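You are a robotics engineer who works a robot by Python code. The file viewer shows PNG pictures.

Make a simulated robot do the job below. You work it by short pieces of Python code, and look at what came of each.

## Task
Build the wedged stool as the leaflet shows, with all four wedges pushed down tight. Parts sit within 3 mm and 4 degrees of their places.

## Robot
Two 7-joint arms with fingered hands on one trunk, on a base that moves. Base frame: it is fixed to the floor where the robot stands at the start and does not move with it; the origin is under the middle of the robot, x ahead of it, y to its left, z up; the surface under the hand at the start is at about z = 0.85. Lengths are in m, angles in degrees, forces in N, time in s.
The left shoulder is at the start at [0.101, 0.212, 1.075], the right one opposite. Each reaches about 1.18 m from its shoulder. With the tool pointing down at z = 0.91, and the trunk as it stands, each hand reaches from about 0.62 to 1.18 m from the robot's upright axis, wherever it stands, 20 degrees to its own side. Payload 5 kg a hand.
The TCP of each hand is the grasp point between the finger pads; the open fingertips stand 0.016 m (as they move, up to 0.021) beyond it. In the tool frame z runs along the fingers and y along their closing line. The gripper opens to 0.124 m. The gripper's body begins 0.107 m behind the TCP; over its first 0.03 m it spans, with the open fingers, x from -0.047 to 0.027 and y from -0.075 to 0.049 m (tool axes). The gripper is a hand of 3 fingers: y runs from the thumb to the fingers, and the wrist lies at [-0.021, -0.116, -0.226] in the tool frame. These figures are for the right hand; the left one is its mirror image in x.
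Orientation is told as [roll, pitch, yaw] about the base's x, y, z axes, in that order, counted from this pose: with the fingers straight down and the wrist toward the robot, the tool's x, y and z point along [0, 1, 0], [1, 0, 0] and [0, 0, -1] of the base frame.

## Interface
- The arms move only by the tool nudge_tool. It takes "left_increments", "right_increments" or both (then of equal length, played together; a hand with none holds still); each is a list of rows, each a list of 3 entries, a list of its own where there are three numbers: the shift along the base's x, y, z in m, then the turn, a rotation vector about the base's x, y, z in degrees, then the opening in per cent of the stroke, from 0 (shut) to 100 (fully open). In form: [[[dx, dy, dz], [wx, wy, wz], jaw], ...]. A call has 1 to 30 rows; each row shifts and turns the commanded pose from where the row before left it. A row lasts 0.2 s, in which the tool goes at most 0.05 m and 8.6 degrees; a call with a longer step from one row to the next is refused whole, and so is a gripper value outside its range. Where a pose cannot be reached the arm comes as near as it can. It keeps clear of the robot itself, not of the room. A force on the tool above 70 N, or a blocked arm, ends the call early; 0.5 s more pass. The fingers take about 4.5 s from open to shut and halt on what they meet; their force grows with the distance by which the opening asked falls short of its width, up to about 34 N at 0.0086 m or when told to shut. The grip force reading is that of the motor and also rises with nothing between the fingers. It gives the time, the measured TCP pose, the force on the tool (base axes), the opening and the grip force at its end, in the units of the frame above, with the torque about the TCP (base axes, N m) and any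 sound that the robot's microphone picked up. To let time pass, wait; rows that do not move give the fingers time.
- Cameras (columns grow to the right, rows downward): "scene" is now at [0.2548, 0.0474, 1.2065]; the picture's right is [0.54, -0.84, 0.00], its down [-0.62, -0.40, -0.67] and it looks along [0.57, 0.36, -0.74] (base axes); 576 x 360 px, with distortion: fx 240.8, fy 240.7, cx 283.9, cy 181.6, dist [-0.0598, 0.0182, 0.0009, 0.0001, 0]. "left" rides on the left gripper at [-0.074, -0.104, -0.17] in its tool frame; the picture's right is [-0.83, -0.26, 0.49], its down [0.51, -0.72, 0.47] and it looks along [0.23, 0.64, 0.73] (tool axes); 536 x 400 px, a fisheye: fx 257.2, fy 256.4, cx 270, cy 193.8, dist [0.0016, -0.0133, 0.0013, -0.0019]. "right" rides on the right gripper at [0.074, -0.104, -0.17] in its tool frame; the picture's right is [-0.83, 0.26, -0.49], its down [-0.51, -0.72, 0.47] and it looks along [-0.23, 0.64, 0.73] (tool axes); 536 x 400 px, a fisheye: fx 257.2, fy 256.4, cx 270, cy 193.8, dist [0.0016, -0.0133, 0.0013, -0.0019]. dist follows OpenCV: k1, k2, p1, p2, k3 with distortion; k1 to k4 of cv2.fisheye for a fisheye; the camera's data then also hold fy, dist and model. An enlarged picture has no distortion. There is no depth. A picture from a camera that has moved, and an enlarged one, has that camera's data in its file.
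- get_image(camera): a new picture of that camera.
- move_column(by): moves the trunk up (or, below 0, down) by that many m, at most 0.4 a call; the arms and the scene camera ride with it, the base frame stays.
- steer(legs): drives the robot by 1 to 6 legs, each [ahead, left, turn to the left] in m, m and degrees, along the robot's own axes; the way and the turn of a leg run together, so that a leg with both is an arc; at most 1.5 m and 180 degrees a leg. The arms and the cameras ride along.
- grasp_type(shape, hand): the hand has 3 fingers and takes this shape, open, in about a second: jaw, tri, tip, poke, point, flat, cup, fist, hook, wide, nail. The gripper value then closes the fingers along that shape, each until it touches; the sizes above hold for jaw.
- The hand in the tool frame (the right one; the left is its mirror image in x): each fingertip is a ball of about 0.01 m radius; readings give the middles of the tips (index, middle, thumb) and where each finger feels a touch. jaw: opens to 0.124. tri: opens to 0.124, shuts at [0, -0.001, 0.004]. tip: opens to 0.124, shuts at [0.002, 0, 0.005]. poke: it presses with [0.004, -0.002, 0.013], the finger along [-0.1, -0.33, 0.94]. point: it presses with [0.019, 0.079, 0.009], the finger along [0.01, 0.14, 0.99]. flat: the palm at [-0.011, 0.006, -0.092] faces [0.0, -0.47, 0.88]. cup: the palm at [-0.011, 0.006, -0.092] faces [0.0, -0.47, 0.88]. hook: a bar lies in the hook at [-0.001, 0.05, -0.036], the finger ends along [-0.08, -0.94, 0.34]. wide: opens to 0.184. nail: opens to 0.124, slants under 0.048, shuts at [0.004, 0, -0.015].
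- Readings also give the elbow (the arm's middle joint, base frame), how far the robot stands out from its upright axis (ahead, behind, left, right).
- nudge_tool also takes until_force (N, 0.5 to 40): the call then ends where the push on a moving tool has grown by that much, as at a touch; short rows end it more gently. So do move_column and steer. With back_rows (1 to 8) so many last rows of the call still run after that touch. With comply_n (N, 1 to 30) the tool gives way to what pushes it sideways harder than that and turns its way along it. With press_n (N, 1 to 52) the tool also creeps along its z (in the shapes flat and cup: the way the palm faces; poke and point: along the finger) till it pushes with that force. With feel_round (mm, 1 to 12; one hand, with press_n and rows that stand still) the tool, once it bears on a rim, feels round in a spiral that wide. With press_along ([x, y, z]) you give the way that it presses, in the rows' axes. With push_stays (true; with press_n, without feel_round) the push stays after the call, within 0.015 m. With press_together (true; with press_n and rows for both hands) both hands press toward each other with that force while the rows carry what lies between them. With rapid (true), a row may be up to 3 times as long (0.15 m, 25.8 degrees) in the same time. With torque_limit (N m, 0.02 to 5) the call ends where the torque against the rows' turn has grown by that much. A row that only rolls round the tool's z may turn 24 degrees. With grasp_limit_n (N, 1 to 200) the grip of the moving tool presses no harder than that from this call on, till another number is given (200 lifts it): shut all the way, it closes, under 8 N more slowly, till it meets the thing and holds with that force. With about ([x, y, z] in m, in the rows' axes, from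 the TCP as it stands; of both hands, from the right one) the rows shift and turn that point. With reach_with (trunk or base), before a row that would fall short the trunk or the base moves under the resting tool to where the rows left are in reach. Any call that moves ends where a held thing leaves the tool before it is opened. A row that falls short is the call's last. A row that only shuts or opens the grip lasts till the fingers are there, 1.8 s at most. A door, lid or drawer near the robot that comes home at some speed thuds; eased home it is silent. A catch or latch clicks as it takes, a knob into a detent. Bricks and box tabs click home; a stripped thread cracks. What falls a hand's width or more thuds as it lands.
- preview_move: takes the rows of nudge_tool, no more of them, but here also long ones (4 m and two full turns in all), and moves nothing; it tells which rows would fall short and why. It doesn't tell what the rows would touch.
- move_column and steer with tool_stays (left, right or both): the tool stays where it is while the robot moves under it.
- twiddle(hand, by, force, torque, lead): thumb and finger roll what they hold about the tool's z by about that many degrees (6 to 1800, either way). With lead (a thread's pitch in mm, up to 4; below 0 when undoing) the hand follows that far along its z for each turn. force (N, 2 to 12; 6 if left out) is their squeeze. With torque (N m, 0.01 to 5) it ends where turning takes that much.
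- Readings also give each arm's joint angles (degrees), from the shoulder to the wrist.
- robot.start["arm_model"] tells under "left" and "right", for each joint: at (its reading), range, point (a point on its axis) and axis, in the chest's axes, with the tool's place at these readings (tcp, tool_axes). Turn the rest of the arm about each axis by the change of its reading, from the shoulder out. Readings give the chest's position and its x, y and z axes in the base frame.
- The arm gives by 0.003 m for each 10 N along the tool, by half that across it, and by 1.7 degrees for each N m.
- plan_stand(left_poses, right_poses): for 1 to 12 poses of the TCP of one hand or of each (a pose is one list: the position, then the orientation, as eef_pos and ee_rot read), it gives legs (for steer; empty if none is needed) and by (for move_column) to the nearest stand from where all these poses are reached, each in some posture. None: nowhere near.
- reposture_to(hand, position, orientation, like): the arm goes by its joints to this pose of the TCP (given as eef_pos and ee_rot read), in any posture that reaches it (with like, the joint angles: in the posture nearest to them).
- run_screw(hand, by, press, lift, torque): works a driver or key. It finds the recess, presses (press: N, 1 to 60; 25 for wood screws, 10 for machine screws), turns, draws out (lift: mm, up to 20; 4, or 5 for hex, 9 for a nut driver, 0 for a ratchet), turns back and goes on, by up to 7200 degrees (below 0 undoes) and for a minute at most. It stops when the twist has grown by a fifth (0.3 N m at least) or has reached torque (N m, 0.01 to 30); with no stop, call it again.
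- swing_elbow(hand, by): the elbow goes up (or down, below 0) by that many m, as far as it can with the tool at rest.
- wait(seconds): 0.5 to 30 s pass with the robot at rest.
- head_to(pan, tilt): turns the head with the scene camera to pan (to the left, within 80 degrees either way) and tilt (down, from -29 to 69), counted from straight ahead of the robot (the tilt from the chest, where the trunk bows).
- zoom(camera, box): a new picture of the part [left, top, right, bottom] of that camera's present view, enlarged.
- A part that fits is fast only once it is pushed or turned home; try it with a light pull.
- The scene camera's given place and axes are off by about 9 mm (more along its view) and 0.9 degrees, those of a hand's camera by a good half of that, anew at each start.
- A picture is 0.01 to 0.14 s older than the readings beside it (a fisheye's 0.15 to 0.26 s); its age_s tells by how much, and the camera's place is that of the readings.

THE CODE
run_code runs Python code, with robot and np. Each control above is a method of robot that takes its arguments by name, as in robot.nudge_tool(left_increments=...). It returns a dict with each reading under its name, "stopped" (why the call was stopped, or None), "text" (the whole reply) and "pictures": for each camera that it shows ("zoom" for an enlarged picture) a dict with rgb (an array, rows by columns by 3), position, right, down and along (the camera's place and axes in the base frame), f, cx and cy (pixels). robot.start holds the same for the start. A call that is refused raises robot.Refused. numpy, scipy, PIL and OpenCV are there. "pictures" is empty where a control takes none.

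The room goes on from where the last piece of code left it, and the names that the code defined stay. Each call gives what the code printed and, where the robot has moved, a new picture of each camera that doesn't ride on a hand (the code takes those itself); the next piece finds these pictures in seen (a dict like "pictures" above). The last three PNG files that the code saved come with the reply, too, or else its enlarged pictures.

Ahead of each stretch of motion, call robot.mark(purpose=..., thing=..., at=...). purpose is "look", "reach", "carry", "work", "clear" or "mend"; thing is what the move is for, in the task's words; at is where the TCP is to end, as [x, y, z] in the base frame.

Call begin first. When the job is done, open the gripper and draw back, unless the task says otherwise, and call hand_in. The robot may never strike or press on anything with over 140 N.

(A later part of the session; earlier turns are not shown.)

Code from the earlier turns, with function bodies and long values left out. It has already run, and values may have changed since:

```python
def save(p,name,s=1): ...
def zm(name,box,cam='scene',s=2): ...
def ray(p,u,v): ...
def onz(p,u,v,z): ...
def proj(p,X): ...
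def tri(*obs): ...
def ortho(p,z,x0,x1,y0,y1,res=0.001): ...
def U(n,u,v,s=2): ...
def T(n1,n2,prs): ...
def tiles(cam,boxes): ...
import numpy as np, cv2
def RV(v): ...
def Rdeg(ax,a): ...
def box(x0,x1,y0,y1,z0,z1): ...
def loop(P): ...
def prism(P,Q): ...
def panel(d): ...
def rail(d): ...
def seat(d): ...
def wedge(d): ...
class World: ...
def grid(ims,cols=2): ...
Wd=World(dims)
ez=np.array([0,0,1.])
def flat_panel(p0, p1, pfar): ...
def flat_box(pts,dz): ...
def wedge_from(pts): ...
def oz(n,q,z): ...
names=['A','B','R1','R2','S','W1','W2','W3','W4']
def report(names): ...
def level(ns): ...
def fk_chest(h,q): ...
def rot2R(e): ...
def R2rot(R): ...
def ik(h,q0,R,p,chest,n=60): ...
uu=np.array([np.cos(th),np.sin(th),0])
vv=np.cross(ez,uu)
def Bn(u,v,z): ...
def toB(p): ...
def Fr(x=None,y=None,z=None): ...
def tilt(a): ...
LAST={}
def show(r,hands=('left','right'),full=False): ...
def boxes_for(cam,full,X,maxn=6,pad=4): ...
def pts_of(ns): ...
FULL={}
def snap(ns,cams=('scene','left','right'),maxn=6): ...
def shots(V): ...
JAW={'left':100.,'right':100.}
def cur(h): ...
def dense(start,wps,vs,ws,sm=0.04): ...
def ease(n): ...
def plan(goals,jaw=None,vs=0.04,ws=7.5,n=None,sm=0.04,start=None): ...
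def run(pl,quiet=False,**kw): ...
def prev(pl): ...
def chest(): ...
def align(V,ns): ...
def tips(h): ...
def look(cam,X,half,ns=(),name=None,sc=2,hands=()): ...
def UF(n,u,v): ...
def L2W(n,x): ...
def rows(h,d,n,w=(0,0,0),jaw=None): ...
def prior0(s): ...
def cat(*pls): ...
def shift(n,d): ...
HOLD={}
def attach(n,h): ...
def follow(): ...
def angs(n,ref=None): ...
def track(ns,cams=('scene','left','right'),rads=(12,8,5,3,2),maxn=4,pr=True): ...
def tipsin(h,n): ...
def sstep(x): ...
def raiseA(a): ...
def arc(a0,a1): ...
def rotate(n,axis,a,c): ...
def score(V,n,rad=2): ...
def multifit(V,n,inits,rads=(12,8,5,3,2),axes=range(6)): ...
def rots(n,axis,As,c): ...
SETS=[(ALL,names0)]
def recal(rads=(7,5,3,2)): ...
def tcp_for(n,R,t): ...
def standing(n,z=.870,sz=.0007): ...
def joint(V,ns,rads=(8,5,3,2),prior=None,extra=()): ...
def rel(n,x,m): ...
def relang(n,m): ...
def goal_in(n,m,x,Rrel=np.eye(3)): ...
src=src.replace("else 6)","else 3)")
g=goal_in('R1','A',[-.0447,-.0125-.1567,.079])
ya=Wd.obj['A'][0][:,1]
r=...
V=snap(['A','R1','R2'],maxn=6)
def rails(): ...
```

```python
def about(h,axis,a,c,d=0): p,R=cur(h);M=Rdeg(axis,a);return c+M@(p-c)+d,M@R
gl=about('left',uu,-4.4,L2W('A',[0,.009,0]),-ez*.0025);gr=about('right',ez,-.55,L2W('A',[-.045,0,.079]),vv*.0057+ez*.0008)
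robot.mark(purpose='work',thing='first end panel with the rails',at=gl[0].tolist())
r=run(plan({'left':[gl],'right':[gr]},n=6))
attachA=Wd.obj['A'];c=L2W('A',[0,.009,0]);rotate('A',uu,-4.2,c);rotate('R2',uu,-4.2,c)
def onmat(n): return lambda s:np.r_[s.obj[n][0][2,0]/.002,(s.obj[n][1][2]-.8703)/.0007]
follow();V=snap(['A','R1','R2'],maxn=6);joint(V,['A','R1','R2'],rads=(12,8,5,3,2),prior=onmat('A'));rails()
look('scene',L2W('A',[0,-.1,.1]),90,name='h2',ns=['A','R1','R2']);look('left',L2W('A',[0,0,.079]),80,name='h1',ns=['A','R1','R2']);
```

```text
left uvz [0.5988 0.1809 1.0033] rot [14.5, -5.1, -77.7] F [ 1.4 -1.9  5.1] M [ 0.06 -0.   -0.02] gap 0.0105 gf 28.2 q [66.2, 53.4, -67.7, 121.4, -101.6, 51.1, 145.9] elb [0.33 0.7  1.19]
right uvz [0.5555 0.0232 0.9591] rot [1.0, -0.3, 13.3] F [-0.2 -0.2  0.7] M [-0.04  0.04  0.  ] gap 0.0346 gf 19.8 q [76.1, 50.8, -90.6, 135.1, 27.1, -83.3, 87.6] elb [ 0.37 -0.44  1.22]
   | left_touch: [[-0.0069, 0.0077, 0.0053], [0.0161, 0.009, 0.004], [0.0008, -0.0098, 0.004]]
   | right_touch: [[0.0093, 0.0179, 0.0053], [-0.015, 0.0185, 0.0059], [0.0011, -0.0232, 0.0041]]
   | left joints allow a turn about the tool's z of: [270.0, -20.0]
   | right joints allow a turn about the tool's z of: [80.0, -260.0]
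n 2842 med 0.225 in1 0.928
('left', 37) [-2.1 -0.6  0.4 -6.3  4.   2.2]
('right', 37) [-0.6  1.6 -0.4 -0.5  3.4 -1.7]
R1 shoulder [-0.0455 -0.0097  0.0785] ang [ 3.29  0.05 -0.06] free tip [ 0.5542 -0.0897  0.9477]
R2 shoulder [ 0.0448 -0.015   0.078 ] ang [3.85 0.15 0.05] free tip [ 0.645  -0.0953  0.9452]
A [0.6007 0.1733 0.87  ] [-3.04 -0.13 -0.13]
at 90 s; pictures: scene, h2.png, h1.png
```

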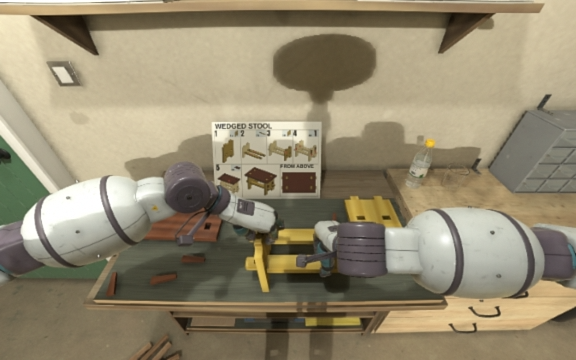

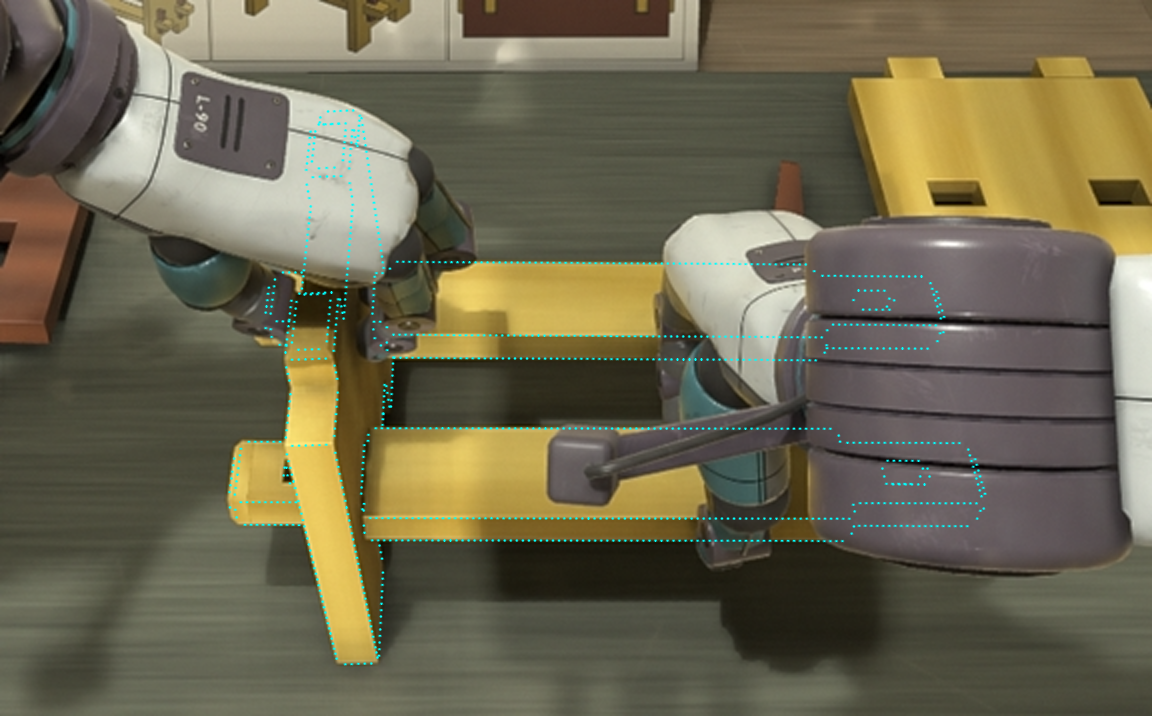

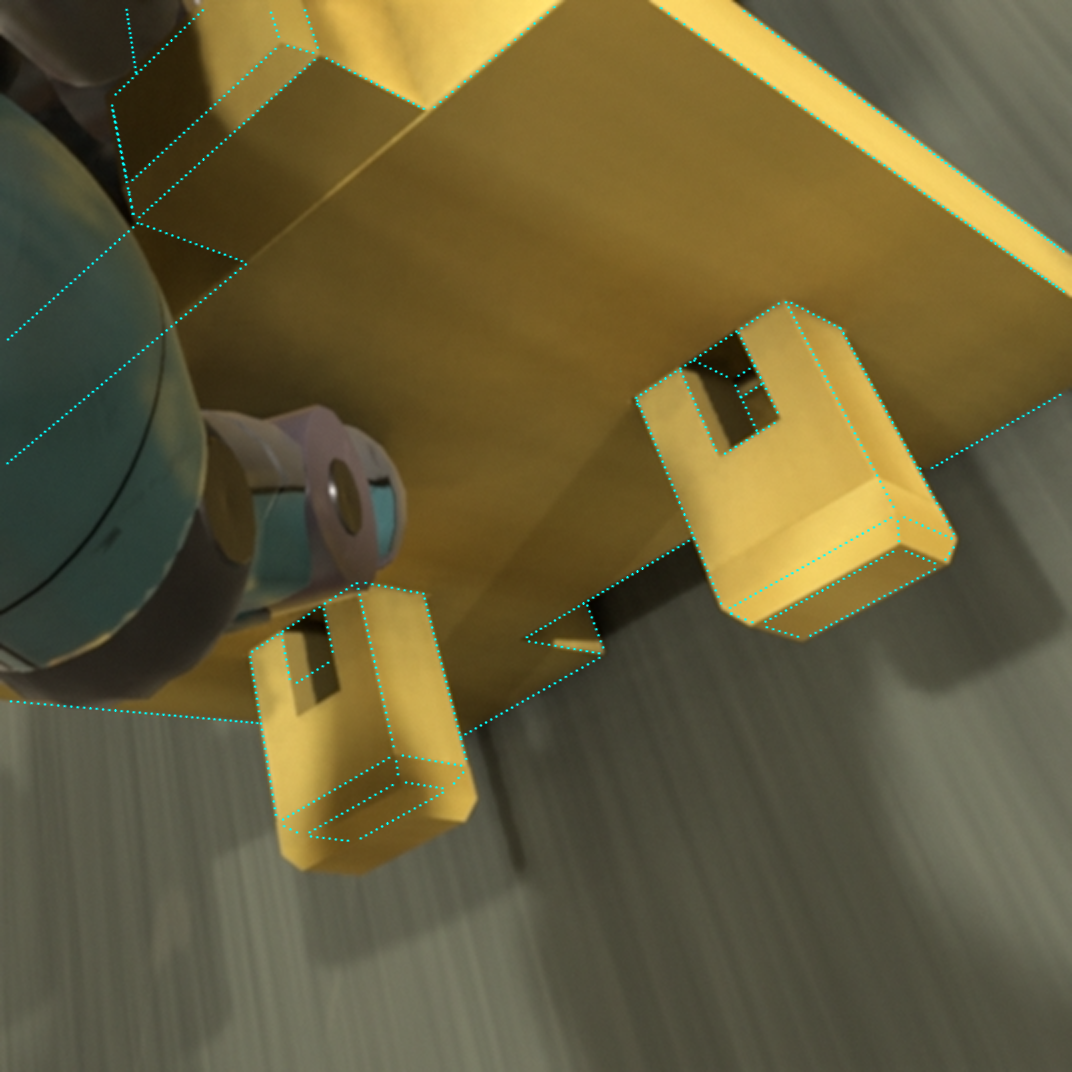

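```python
shift('R2',vv*.005);del HOLD['R1']
sc=robot.get_image(camera='scene')['pictures']['scene'];sc['cam']='scene'
print('bottle base',toB(onz(Wd.fix(sc),417,181,.88)),'glass',toB(onz(Wd.fix(sc),452,185,.88)))
tenB=L2W('B',[.045,0,.1805]);RBp=Fr(y=Wd.obj['B'][0][:,0],z=-ez);print(toB(tenB))
hov=tenB+uu*.006+vv*.002+ez*.04
q=LAST['right_joint angles'];pivB=L2W('B',[0,-.017,0]);axB=-Wd.obj['B'][0][:,0]
wps=[(Bn(.56,0,1.01),None),(hov,RBp)]+[(pivB+Rdeg(axB,a)@(tenB-pivB),Rdeg(axB,a)@RBp) for a in (0,22,45,67,90)]+[(Bn(.675,-.19,1.11),tilt(0)),(Bn(.675,-.19,1.0),tilt(0)),(Bn(.6,-.11,1.0),Fr(y=vv,z=-ez))]
c,X,sl=dense(cur('right'),wps,.04,7.5,0)
for s in np.linspace(0,1,25):
    q,e,P=ik('right',q,sl(s).as_matrix(),X[int(s*400)],chest(),20);print(np.round(toB(X[int(s*400)]),2),np.round(q),round(e,3),np.round(toB(P[3]),2),np.round(toB(P[5]),2))
```

```text
bottle base [ 0.9789 -0.4432  0.88  ] glass [ 0.9521 -0.5835  0.88  ]
[ 0.8642 -0.1437  0.8869]
[0.56 0.02 0.96] [ 76.  51. -90. 135.  27. -84.  87.] 0.0 [ 0.37 -0.44  1.22] [ 0.44 -0.    1.18]
[ 0.58 -0.01  1.  ] [ 81.  57. -87. 134.  36. -75.  75.] 0.0 [ 0.34 -0.47  1.26] [ 0.47 -0.05  1.23]
[ 0.65 -0.04  0.99] [ 83.  60. -88. 123.  48. -54.  48.] 0.0 [ 0.33 -0.49  1.27] [ 0.55 -0.11  1.21]
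[ 0.71 -0.07  0.97] [ 86.  58. -91. 108.  72. -42.  10.] 0.0 [ 0.34 -0.48  1.28] [ 0.64 -0.17  1.19]
[ 0.77 -0.1   0.95] [ 84.  53. -87.  91.  99. -46. -32.] 0.0 [ 0.37 -0.45  1.27] [ 0.73 -0.21  1.18]
[ 0.83 -0.12  0.94] [ 81.  43. -80.  68. 112. -62. -66.] 0.0 [ 0.42 -0.39  1.24] [ 0.83 -0.24  1.16]
[ 0.86 -0.14  0.89] [ 79.  34. -75.  49. 113. -73. -86.] 0.0 [ 0.46 -0.33  1.21] [ 0.89 -0.26  1.11]
[ 0.85 -0.14  0.94] [ 75.  47. -72.  74. 105. -56. -82.] 0.0 [ 0.39 -0.42  1.22] [ 0.8  -0.26  1.16]
[ 0.82 -0.14  0.99] [ 71.  58. -70.  94.  96. -39. -79.] 0.0 [ 0.32 -0.48  1.23] [ 0.71 -0.26  1.18]
[ 0.78 -0.14  1.02] [ 66.  67. -70. 109.  79. -21. -72.] 0.0 [ 0.26 -0.52  1.24] [ 0.61 -0.26  1.17]
[ 0.73 -0.14  1.04] [ 39.  70. -48. 119.  37.  -9. -49.] 0.0 [ 0.18 -0.53  1.21] [ 0.52 -0.26  1.14]
[ 0.67 -0.14  1.05] [  5.  60. -17. 123.  13.   1. -51.] 0.0 [ 0.08 -0.5   1.11] [ 0.45 -0.26  1.08]
[ 0.67 -0.15  1.06] [  2.  51.  -9. 129.  17. -14. -46.] 0.0 [ 0.05 -0.46  1.05] [ 0.43 -0.23  1.1 ]
[ 0.67 -0.16  1.07] [  5.  42.  -5. 133.  19. -33. -39.] 0.0 [ 0.06 -0.41  1.  ] [ 0.43 -0.21  1.14]
[ 0.67 -0.16  1.08] [ 11.  34.  -2. 135.  19. -53. -30.] 0.0 [ 0.1  -0.36  0.96] [ 0.44 -0.19  1.19]
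[ 0.67 -0.17  1.09] [ 18.  29.  -1. 134.  18. -71. -20.] 0.0 [ 0.16 -0.32  0.95] [ 0.46 -0.18  1.23]
[ 0.67 -0.18  1.09] [ 26.  27.  -1. 132.  20. -87.  -8.] 0.0 [ 0.21 -0.31  0.96] [ 0.49 -0.18  1.27]
[ 0.67 -0.18  1.1 ] [  33.   28.   -2.  127.   25. -100.    7.] 0.0 [ 0.26 -0.32  0.98] [ 0.53 -0.19  1.31]
[ 0.68 -0.19  1.09] [  36.   34.   -5.  123.   33. -102.   22.] 0.0 [ 0.27 -0.36  1.01] [ 0.56 -0.21  1.32]
[ 0.67 -0.19  1.  ] [ 28.  37.  -9. 120.  31. -90.  24.] 0.0 [ 0.21 -0.38  1.  ] [ 0.56 -0.21  1.23]
[ 0.66 -0.17  1.  ] [ 28.  43. -11. 120.  45. -82.  12.] 0.0 [ 0.2  -0.42  1.03] [ 0.56 -0.23  1.23]
[ 0.64 -0.16  1.  ] [ 29.  48. -14. 118.  59. -77.  -3.] 0.0 [ 0.2  -0.44  1.06] [ 0.56 -0.24  1.23]
[ 0.63 -0.14  1.  ] [ 33.  51. -19. 116.  72. -76. -20.] 0.0 [ 0.22 -0.46  1.08] [ 0.58 -0.25  1.23]
[ 0.62 -0.13  1.  ] [ 38.  52. -24. 113.  82. -79. -36.] 0.0 [ 0.23 -0.46  1.1 ] [ 0.6  -0.24  1.23]
[ 0.6  -0.11  1.  ] [ 43.  52. -31. 111.  91. -83. -50.] 0.0 [ 0.26 -0.46  1.11] [ 0.62 -0.23  1.23]
at 90 s; pictures: none, as the robot has not moved
```

```python
robot.mark(purpose='clear',thing='second rail',at=(cur('right')[0]+ez*.04).tolist())
r=run(rows('right',[0,0,0],1,jaw=44),quiet=True)
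robot.mark(purpose='reach',thing='second end panel',at=tenB.tolist())
p=cur('right')[0];hov=tenB+uu*.006+vv*.003+ez*.055
pl=plan({'right':[(p+ez*.05-vv*.01,None),(Bn(.66,-.08,1.02),Rdeg(ez,35)@tilt(0)),(hov,RBp)]},vs=.035,sm=.03);prev(pl);r=run(pl)
r=robot.grasp_type(shape='tip',hand='right');LAST.update(r);JAW['right']=100
V=snap(['A','R1','R2'],('scene','left'),maxn=6);joint(V,['A','R1','R2'],rads=(8,5,3,2),prior=onmat('A'));rails();show(r,['left'])
V=snap(['B'],('right',),6);Wd.fit([(V,names)],[('obj','B')],rads=(14,10,6,3,2));print(toB(Wd.obj['B'][1]),toB(L2W('B',[.045,0,.1805])),tipsin('right','B'))
look('scene',L2W('A',[0,-.1,.1]),90,name='h2',ns=['A','R1','R2']);save(FULL['right'],'h3.png',1.5)
```

```text
16 rows: every row is in reach
right fingertips at the last pose, as now bent (base frame): [[0.865, 0.082, 0.936], [0.888, 0.088, 0.936], [0.89, 0.01, 0.938]]
right uvz [ 0.8702 -0.141   0.9425] rot [-0.1, -0.3, 102.6] F [0.2 0.4 0.1] M [-0.03  0.03  0.01] gap 0.0546 gf 0.0 q [84.3, 35.3, -81.2, 51.1, 117.5, -73.0, -83.6] elb [ 0.46 -0.34  1.25]
   | left_touch: [[-0.0097, 0.0081, 0.0053], [0.0167, 0.0078, 0.0036], [-0.0001, -0.0101, 0.0045]]
   | right joints allow a turn about the tool's z of: [250.0, -40.0]
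n 2281 med 0.254 in1 0.931
('left', 38) [-1.3  0.4  0.6 -2.5 -1.5  2.1]
R1 shoulder [-0.0457 -0.0095  0.0787] ang [ 3.44 -0.2   0.09] free tip [ 0.5542 -0.0895  0.947 ]
R2 shoulder [ 0.0442 -0.0094  0.0789] ang [ 3.44  0.09 -0.19] free tip [ 0.6429 -0.0896  0.9474]
A [0.6003 0.1737 0.8705] [-2.89 -0.1  -0.16]
left uvz [0.5989 0.1811 1.0025] rot [14.8, -5.1, -77.4] F [ 1.2 -1.8  6.9] M [ 0.08 -0.02  0.07] gap 0.0105 gf 27.8 q [66.1, 53.3, -67.7, 121.5, -102.2, 51.0, 146.5] elb [0.33 0.69 1.19]
   | left_touch: [[-0.0099, 0.0079, 0.0052], [0.0161, 0.008, 0.0042], [-0.0002, -0.0102, 0.0039]]
n 819 med 0.141 in1 0.935
[ 0.6813 -0.1861  0.8864] [ 0.8619 -0.1415  0.8867] [[ 0.1161  0.0528  0.1881]
 [ 0.0416  0.1113  0.2016]
 [-0.0255  0.0529  0.1895]]
at 95 s; pictures: scene, h2.png, h3.png
```

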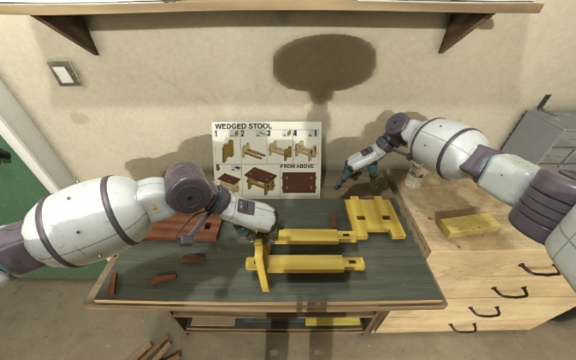

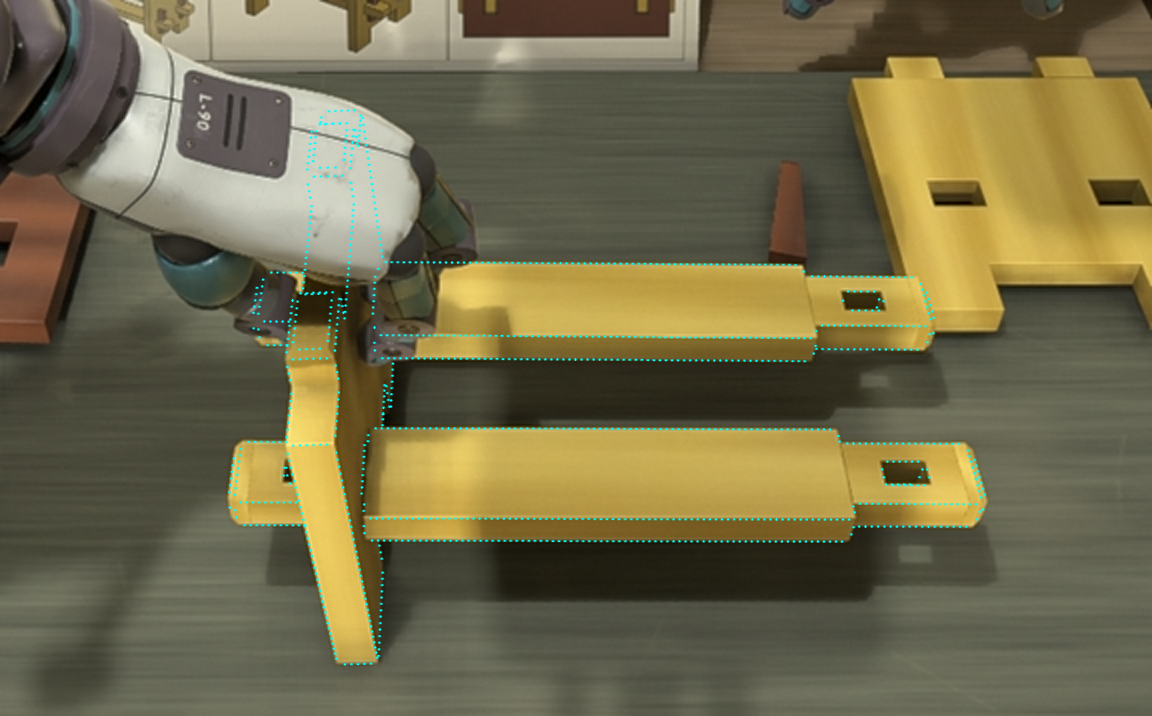

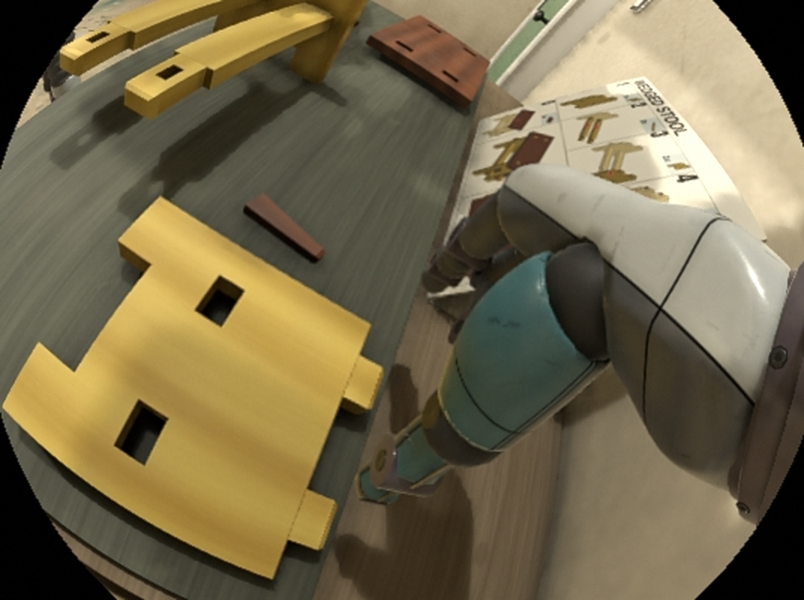

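```python
V=snap(['B','W4','S','R1','R2'],('scene','right'),8)
for n in ('R1','R2'): Wd.put(n+'_2',Wd.kind[n],*Wd.obj[n])
SETS.append((V,['B_0','W4_0','S_1','W1_0','W2_0','R1_2','R2_2']))
import io,contextlib
with contextlib.redirect_stdout(io.StringIO()): recal(rads=(10,7,5,3,2))
print(Wd.cam,[ (s,np.round(Wd.shot[s]*1000,1)) for s in shots(V)])
for n in ['B_0','W1_0','W2_0','W3_0','W4_0','S_1']: Wd.obj[n[:-2]]=Wd.obj[n];print(n,toB(Wd.obj[n][1]))
V=snap(['B'],('right',),6);Wd.fit([(V,names)],[('obj','B')],rads=(14,10,6,3,2));tenB=L2W('B',[.045,0,.1805]);print(toB(tenB))
g=tenB+vv*.003+ez*.0055
r=run(plan({'right':[(g+uu*.006+ez*.025,RBp)]},n=8,jaw={'right':36}),quiet=True)
print(r['right_finger_gap'])
if r['right_finger_gap']>.05: r=run(rows('right',[0,0,0],1),quiet=True)
r=run(plan({'right':[(g+uu*.006,RBp)]},vs=.008),until_force=4);print(tipsin('right','B'))
look('right',cur('right')[0],60,name='h2',ns=['B'],hands=['right']);
```

```text
{'scene': array([-0.0044, -0.    ,  0.0084,  0.002 ,  0.0021,  0.005 ]), 'left': array([ 0.0001, -0.003 , -0.0022, -0.0098, -0.0047, -0.0004]), 'right': array([-0.0019,  0.0039,  0.0077, -0.0044,  0.001 ,  0.0047])} [(('right', 40), array([ 0.4,  1.1, -0.5,  0.6,  0.1, -0.3])), (('scene', 40), array([ 0.1, -0. ,  0.1, -0. ,  0.1, -0.1]))]
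B_0 [ 0.682  -0.1886  0.887 ]
W1_0 [0.616  0.3655 0.8749]
W2_0 [0.5617 0.4366 0.875 ]
W3_0 [0.5648 0.6311 0.875 ]
W4_0 [ 0.8026 -0.056   0.875 ]
S_1 [0.7741 0.4867 0.891 ]
n 811 med 0.11 in1 0.959
[ 0.8619 -0.1432  0.887 ]
0.0458
right uvz [ 0.8676 -0.14    0.8919] rot [-0.1, 0.0, 102.5] F [-0.4  0.1  1. ] M [ 0.03  0.04 -0.02] gap 0.0452 gf 0.1 q [81.6, 33.6, -82.0, 47.7, 118.1, -71.0, -87.0] elb [ 0.46 -0.33  1.23]
   | left_touch: [[-0.007, 0.0067, 0.0037], [0.0146, 0.0091, 0.0034], [-0.0009, -0.0104, 0.0043]]
   | right joints allow a turn about the tool's z of: [240.0, -30.0]
[[0.0787 0.0001 0.1852]
 [0.0444 0.0618 0.1991]
 [0.0157 0.0015 0.1861]]
at 99 s; pictures: scene, h2.png
```

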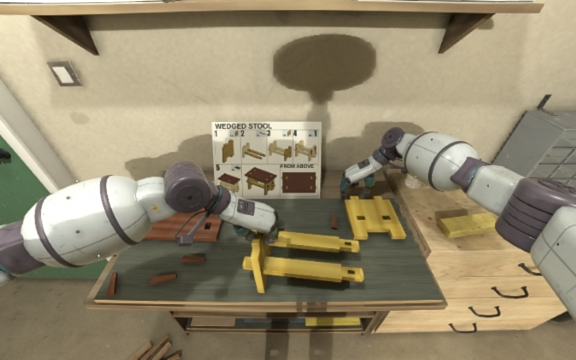

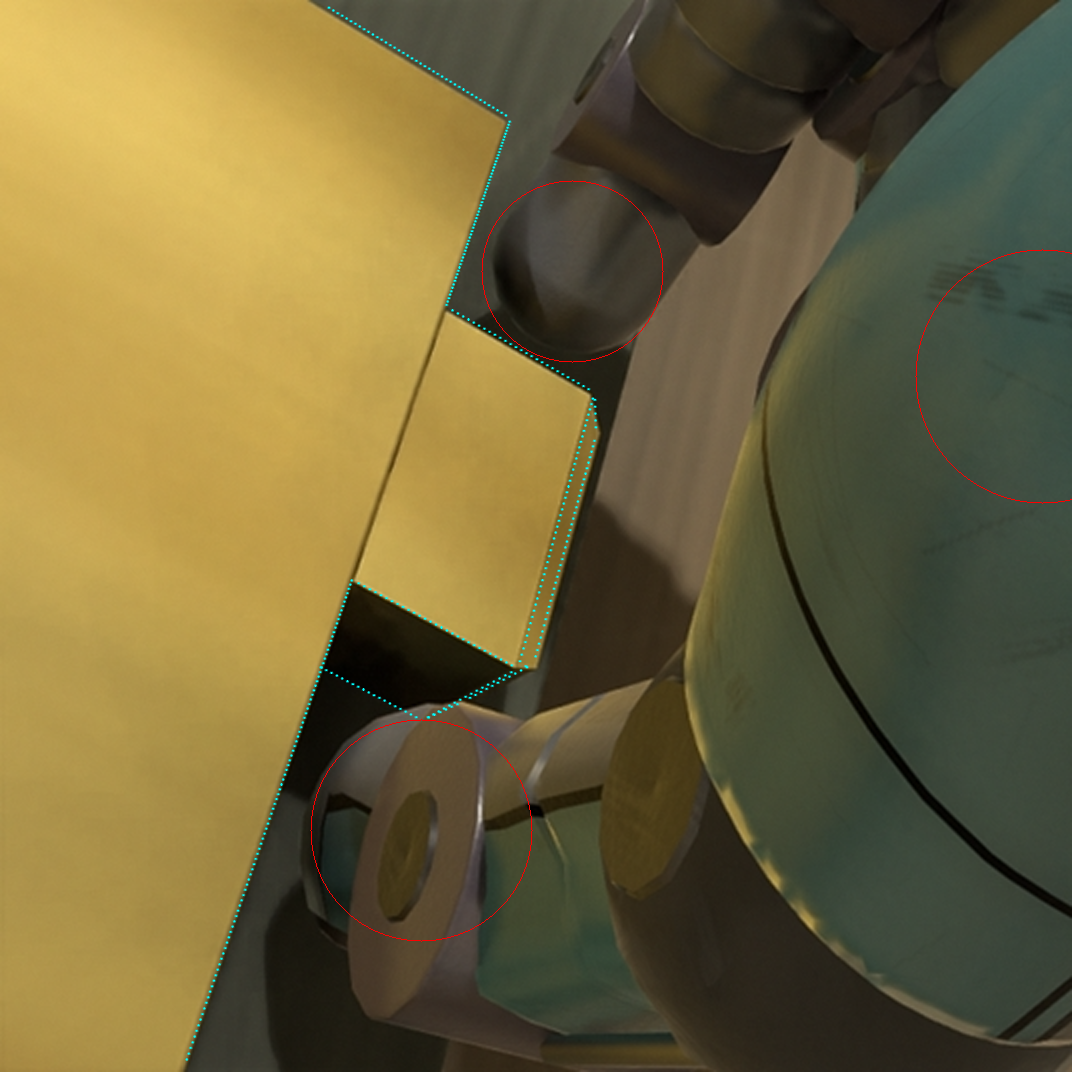

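```python
show(r,['left']);print(r['left_fingertips'])
V=snap(['A','R1','R2'],('scene','left'),maxn=6)
old={n:Wd.obj[n] for n in ('A','R1','R2')}
multifit(V,'A',rots('A',uu,[0,2,4,6,8,10,12],cur('left')[0]))
def carry_with(n,ms,old):
    R,t=Wd.obj[n];M=R@old[n][0].T
    for m in ms: Wd.obj[m]=(M@old[m][0],t+M@(old[m][1]-old[n][1]))
carry_with('A',['R1','R2'],old)
joint(V,['A','R1','R2'],rads=(8,5,3,2));rails()
look('scene',L2W('A',[0,-.1,.1]),90,name='h2',ns=['A','R1','R2']);save(FULL['left'],'h3.png',1.5)
```

```text
left uvz [0.5974 0.18   1.003 ] rot [14.5, -5.0, -77.8] F [-2.5 -1.5  7.1] M [ 0.12  0.04 -0.16] gap 0.0111 gf 27.6 q [66.2, 53.3, -67.7, 121.5, -101.8, 51.2, 146.0] elb [0.33 0.7  1.19]
   | left_touch: [[-0.007, 0.0067, 0.0037], [0.0146, 0.0091, 0.0034], [-0.0009, -0.0104, 0.0043]]
   | right joints allow a turn about the tool's z of: [240.0, -30.0]
[[-0.0069, 0.0133, 0.0048], [0.0138, 0.0161, 0.0056], [0.0002, -0.0181, 0.0041]]
A score 125.5 uvz [0.5968 0.1807 0.8708] abs [ 0.1   1.01 -3.22]
n 1295 med 0.725 in1 0.615
('left', 42) [ 0.7  0.  -0.2 -1.9  1.  -1.8]
R1 shoulder [-0.0465 -0.0103  0.0804] ang [ 4.45 -3.89  1.06] free tip [ 0.5381 -0.0823  0.9326]
R2 shoulder [ 0.0433 -0.01    0.08  ] ang [ 3.63 -0.41  0.9 ] free tip [ 0.6264 -0.0881  0.934 ]
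A [0.5957 0.1814 0.8703] [-0.16  1.08 -3.82]
at 99 s; pictures: h2.png, h3.png
```

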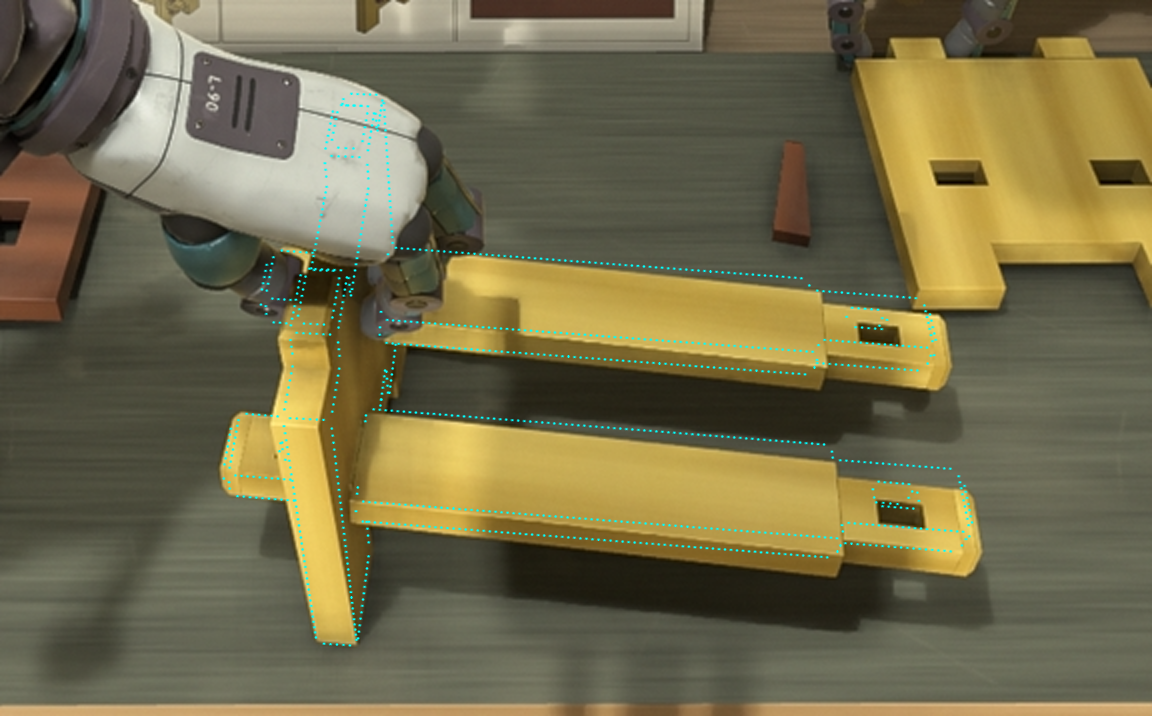

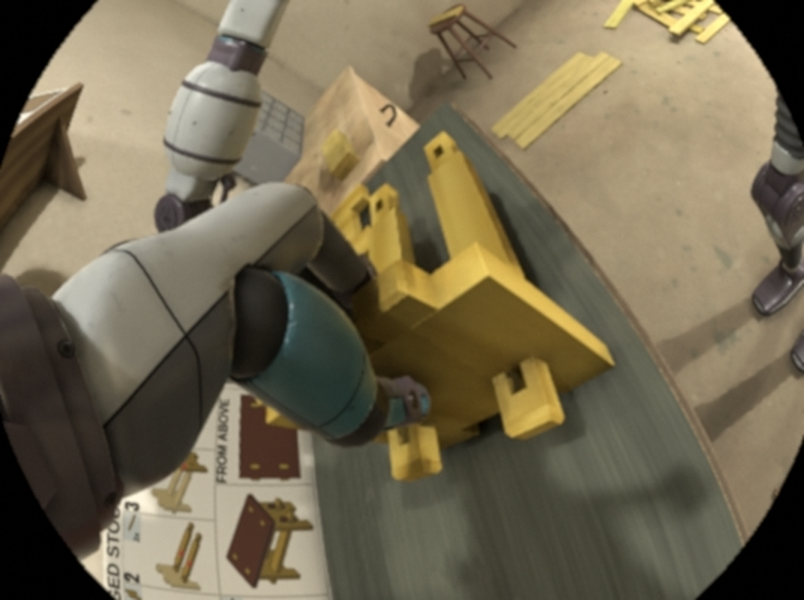

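```python
def multigroup(V,ns,base,Ms,c,rads=(10,6,4,2)):
    best=None
    for M in Ms:
        for n in ns: Wd.obj[n]=(M@base[n][0],c+M@(base[n][1]-c))
        s=sum(score_wide(V,n) for n in ns)
        if best is None or s>best[0]: best=(s,{n:Wd.obj[n] for n in ns})
    Wd.obj.update(best[1]);return best[0]
def score_wide(V,n,rad=6):
    M=[m for p in V for m in [Wd.match(p,n,[n],rad)] if m]
    if not M: return 0
    r=Wd.resid(M);w=np.concatenate([m[6] for m in M]);return float((w*np.exp(-0.5*(r/3)**2)).sum())
Vs=[p for p in V if p['cam']=='scene']
multigroup(Vs,['A','R1','R2'],old,[Rdeg(ez,y)@Rdeg(uu,a) for y in (-3,-4,-5,-6,-7,-8) for a in (-1,0,1,2)],cur('left')[0])
Wd.fit([(Vs,names)],[('obj',n) for n in ('A','R1','R2')],rads=(8,6,4,2),prior=onmat('A'));rails()
joint(V,['A','R1','R2'],rads=(12,8,5,3,2),prior=onmat('A'));rails();print(tipsin('left','A'))
look('scene',L2W('A',[0,-.1,.1]),90,name='h2',ns=['A','R1','R2']);look('left',L2W('A',[0,0,.11]),110,name='h1',ns=['A','R1','R2']);
```

```text
n 825 med 0.176 in1 0.962
R1 shoulder [-0.0456 -0.0097  0.0786] ang [3.56 0.03 0.07] free tip [ 0.523  -0.0807  0.9406]
R2 shoulder [ 0.0432 -0.0091  0.0804] ang [ 3.14  0.34 -0.52] free tip [ 0.6087 -0.0892  0.9444]
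A [0.5964 0.178  0.8703] [-1.68 -0.01 -6.12]
n 2538 med 0.323 in1 0.846
('left', 42) [ 0.7 -1.5  1.2 -4.1  0.5  3.9]
R1 shoulder [-0.0457 -0.0095  0.079 ] ang [ 3.31 -0.06 -0.1 ] free tip [ 0.522  -0.0804  0.9425]
R2 shoulder [ 0.044  -0.0094  0.0794] ang [ 3.38  0.04 -0.35] free tip [ 0.6101 -0.0898  0.9428]
A [0.5966 0.1775 0.8696] [-1.91 -0.01 -6.22]
[[-0.0032 -0.016   0.1277]
 [ 0.0172 -0.0164  0.1323]
 [ 0.0001  0.016   0.1285]]
at 99 s; pictures: h2.png, h1.png
```

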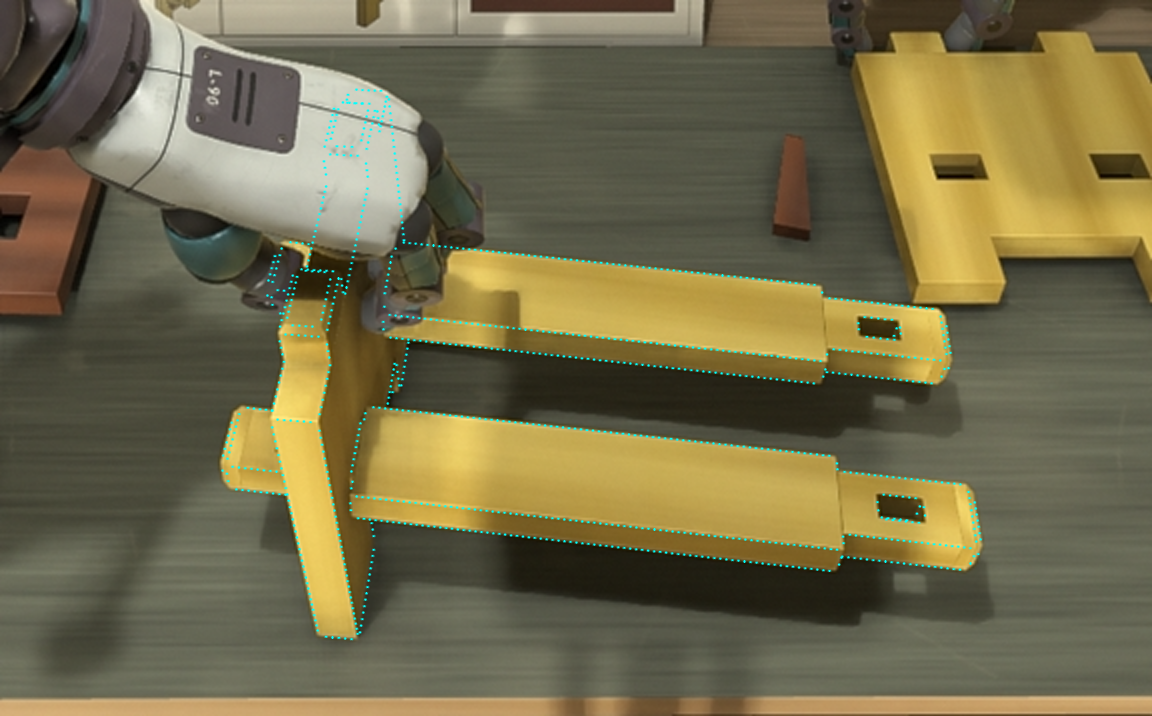

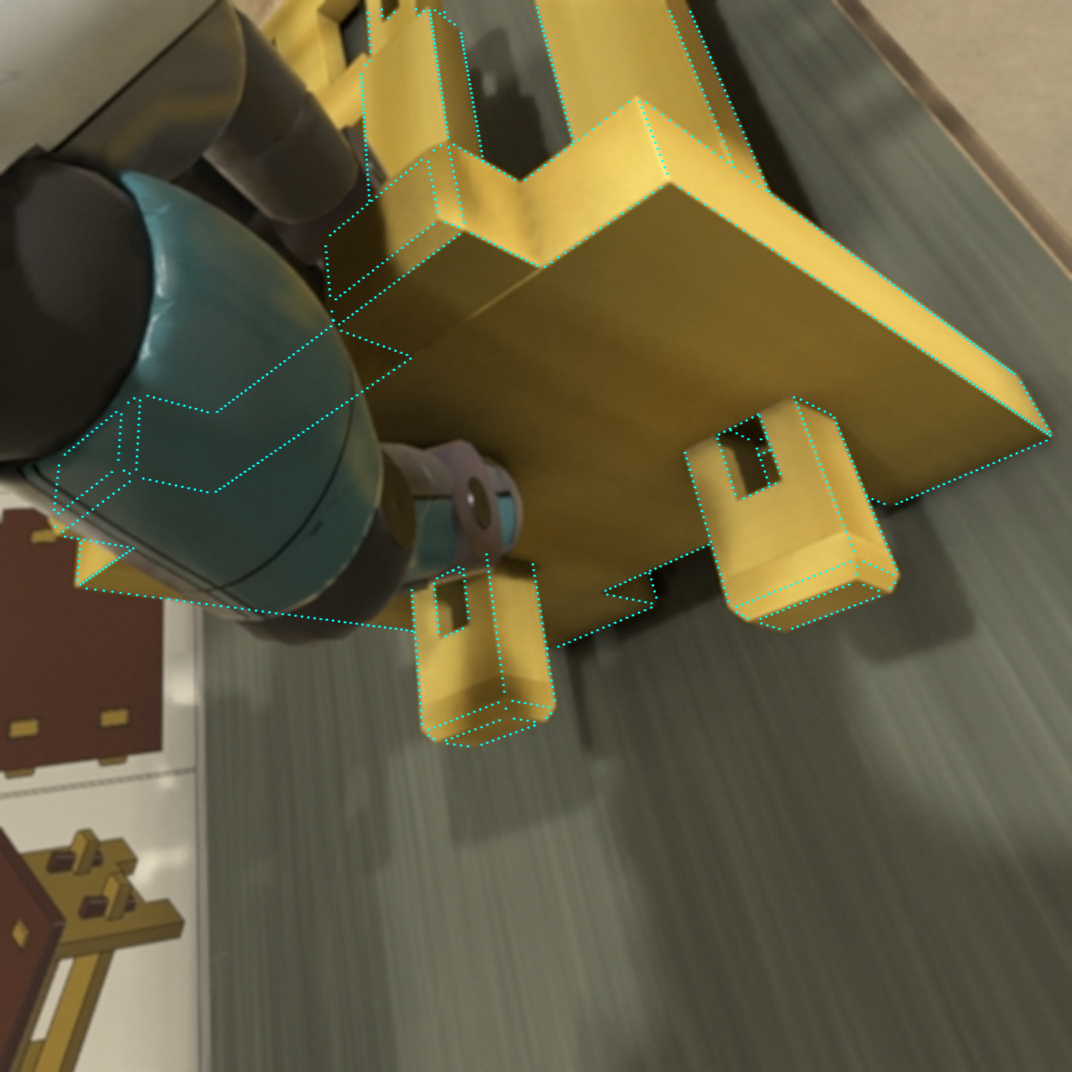

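```python
def checkA(cams=('scene','left')):
    V=snap(['A','R1','R2'],cams,maxn=5);joint(V,['A','R1','R2'],rads=(12,8,5,3,2),prior=onmat('A'));rails();print('left F',toB(LAST['left_contact_force']),toB(LAST['left_moment']));return V
pl=rows('right',Bn(-.0052,0,0),3);pl.update(rows('left',Bn(-.001,.002,0),3,w=-3*ez-uu*1.0))
r=run(pl)
r=run(rows('right',[0,0,0],2,jaw=0),grasp_limit_n=6);print(r['right_fingertips'])
V=snap(['B'],('right',),6);Wd.fit([(V,names)],[('obj','B')],rads=(14,10,6,3,2));print(toB(Wd.obj['B'][1]),tipsin('right','B'))
checkA()
look('right',cur('right')[0],60,name='h2',ns=['B'],hands=['right']);
```

```text
right uvz [ 0.8636 -0.1399  0.8919] rot [-0.1, 0.0, 102.5] F [-0.1  0.6  0.1] M [ 0.01 -0.01 -0.01] gap 0.0452 gf 0.1 q [81.4, 34.4, -82.0, 49.5, 117.8, -70.4, -86.2] elb [ 0.46 -0.33  1.22]
left uvz [0.597  0.1836 1.0032] rot [14.5, -6.2, -80.4] F [ 0.7 -0.5  6.3] M [ 0.13 -0.02 -0.16] gap 0.0118 gf 28.2 q [65.8, 53.8, -67.2, 120.6, -97.6, 50.5, 140.6] elb [0.33 0.7  1.19]
   | left_touch: [[-0.0058, 0.0067, 0.0044], [0.0145, 0.0086, 0.0041], [-0.0015, -0.0101, 0.0044]]
   | left joints allow a turn about the tool's z of: [260.0, -20.0]
   | right joints allow a turn about the tool's z of: [240.0, -30.0]
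right uvz [ 0.8638 -0.1395  0.893 ] rot [-0.1, 0.0, 102.5] F [0.1 0.1 1.4] M [ 0.04 -0.03 -0.01] gap 0.0234 gf 3.6 q [81.4, 34.5, -82.0, 49.6, 117.8, -70.5, -86.2] elb [ 0.46 -0.33  1.22]
   | left_mean force: [0.78, -0.81, 6.26]
   | left_touch: [[-0.0062, 0.0062, 0.0036], [0.0145, 0.0089, 0.0046], [-0.0012, -0.0098, 0.0038]]
   | right_mean force: [-0.01, 0.11, 0.02]
   | right_touch: [[0.0035, 0.0121, 0.0048], -, [-0.0001, -0.0186, 0.0039]]
   | right joints allow a turn about the tool's z of: [240.0, -30.0]
[[0.0022, 0.0193, 0.0061], [-0.013, -0.0042, -0.0642], [-0.0002, -0.0273, 0.004]]
n 729 med 0.134 in1 0.968
[ 0.6807 -0.1877  0.8873] [[ 0.0678 -0.0006  0.1807]
 [ 0.0446  0.0698  0.1959]
 [ 0.0213  0.0016  0.1833]]
n 2444 med 0.254 in1 0.883
('left', 44) [-1.3  0.3  0.2 -1.2  1.5  2.2]
R1 shoulder [-0.0455 -0.0096  0.0787] ang [3.42 0.02 0.  ] free tip [ 0.5232 -0.0797  0.9441]
R2 shoulder [ 0.0447 -0.0096  0.0785] ang [ 3.38  0.06 -0.32] free tip [ 0.6115 -0.089   0.9442]
A [0.5962 0.1782 0.8703] [-2.27  0.06 -6.01]
left F [ 1.0225 -0.9405  5.2   ] [ 0.1215 -0.0061 -0.1   ]
at 102 s; pictures: scene, h2.png
```

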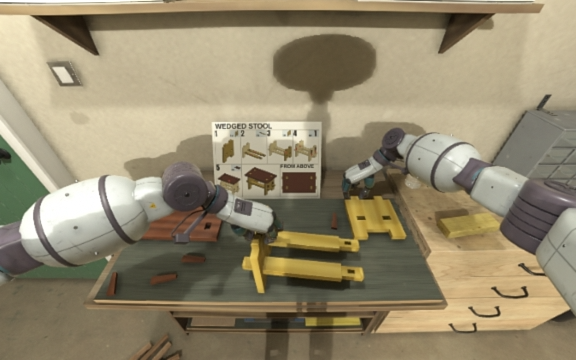

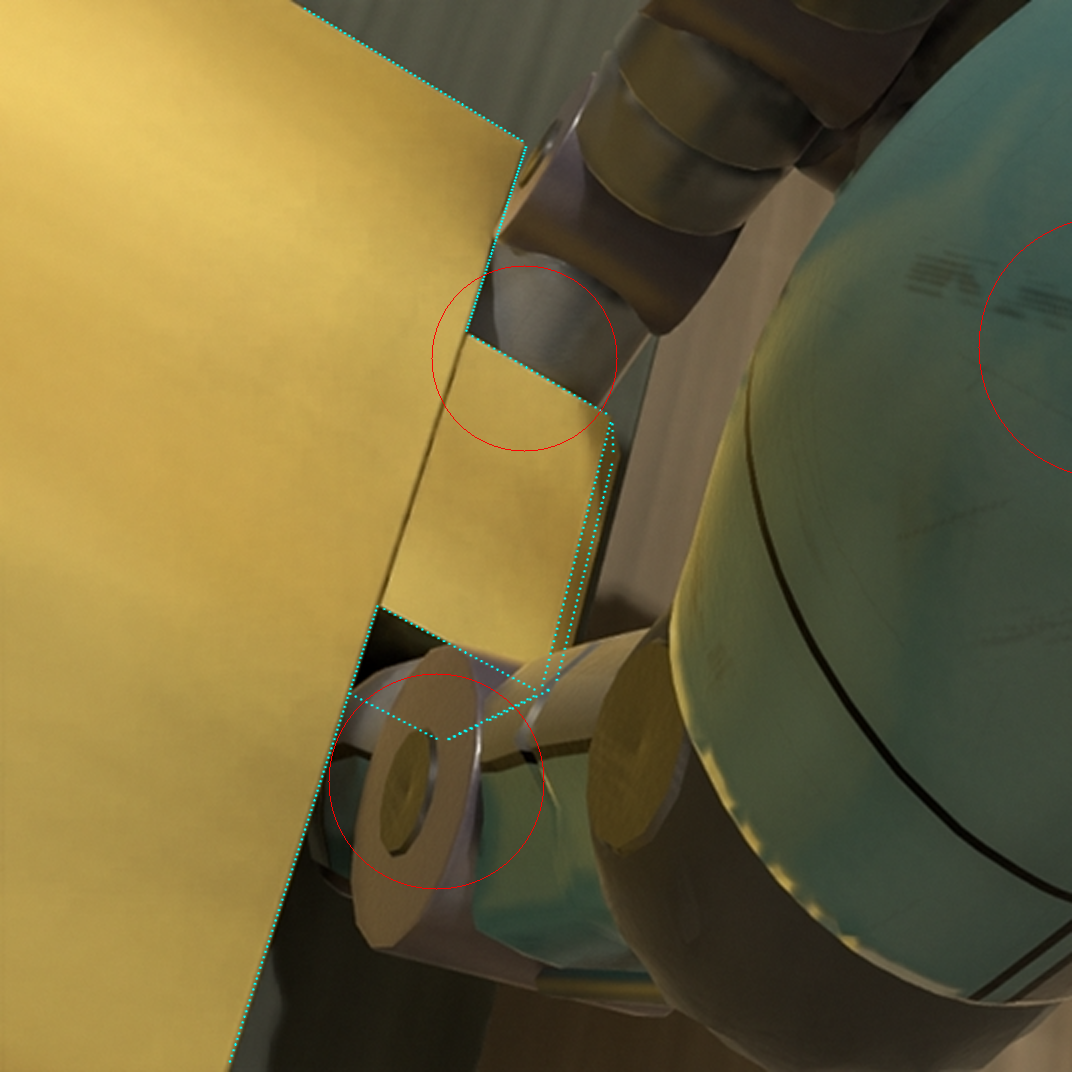

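```python
pB0,RB0=cur('right');pivB=L2W('B',[0,-.009,0]);dB=pB0-pivB;pivB[2]=.870;axB=-Wd.obj['B'][0][:,0];axB[2]=0;attach('B','right')
def raiseB(a): return pivB+Rdeg(axB,a)@dB,Rdeg(axB,a-2.5*max(0,1-(a-2.5)/20))@RB0
def arcB(a0,a1): return [raiseB(a) for a in np.linspace(a0,a1,int(abs(a1-a0)/2.5)+1)[1:]]
robot.mark(purpose='carry',thing='second end panel',at=raiseB(90)[0].tolist())
prev(plan({'right':arcB(2.5,90)},ws=4.5,sm=0))
r=run(cat(rows('right',[0,0,0],1),plan({'right':arcB(2.5,45)},ws=4,sm=0)),grasp_limit_n=7)
V=track(['B'],('scene','right'),rads=(20,12,8,5,3,2));print(tipsin('right','B'),toB(L2W('B',[[.085,-.009,0],[-.085,-.009,0]])))
look('scene',L2W('B',[0,0,.1]),65,name='h2',ns=['B']);
```

```text
23 rows: every row is in reach
right fingertips at the last pose, as now bent (base frame): [[0.682, 0.025, 1.05], [0.618, -0.012, 1.065], [0.69, -0.021, 1.052]]
right uvz [ 0.7991 -0.1406  1.0082] rot [-44.9, 0.1, 102.5] F [-0.2  1.4 -0.8] M [ 0.02 -0.04 -0.01] gap 0.0206 gf 6.9 q [77.5, 63.4, -81.0, 102.4, 91.6, -25.7, -76.6] elb [ 0.3  -0.5   1.27]
   | left_touch: [[-0.0093, 0.0062, 0.0042], [0.0147, 0.0088, 0.0043], [-0.0006, -0.0096, 0.0046]]
   | right_touch: [[0.002, 0.0111, 0.0051], -, [-0.0005, -0.0193, 0.0037]]
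   | right joints allow a turn about the tool's z of: [10.0, -200.0]
n 970 med 0.22 in1 0.729
B uvz [ 0.6756 -0.1876  0.8772] moved mm [2.3 1.2 2.1] deg [-0.17 -0.22 -0.2 ] abs [35.19 35.08 84.82]
[[ 0.0657 -0.0003  0.1775]
 [ 0.044   0.0756  0.1931]
 [ 0.0212  0.0005  0.1801]] [[ 0.6822 -0.1026  0.8709]
 [ 0.6818 -0.2726  0.8708]]
at 105 s; pictures: scene, h2.png
```

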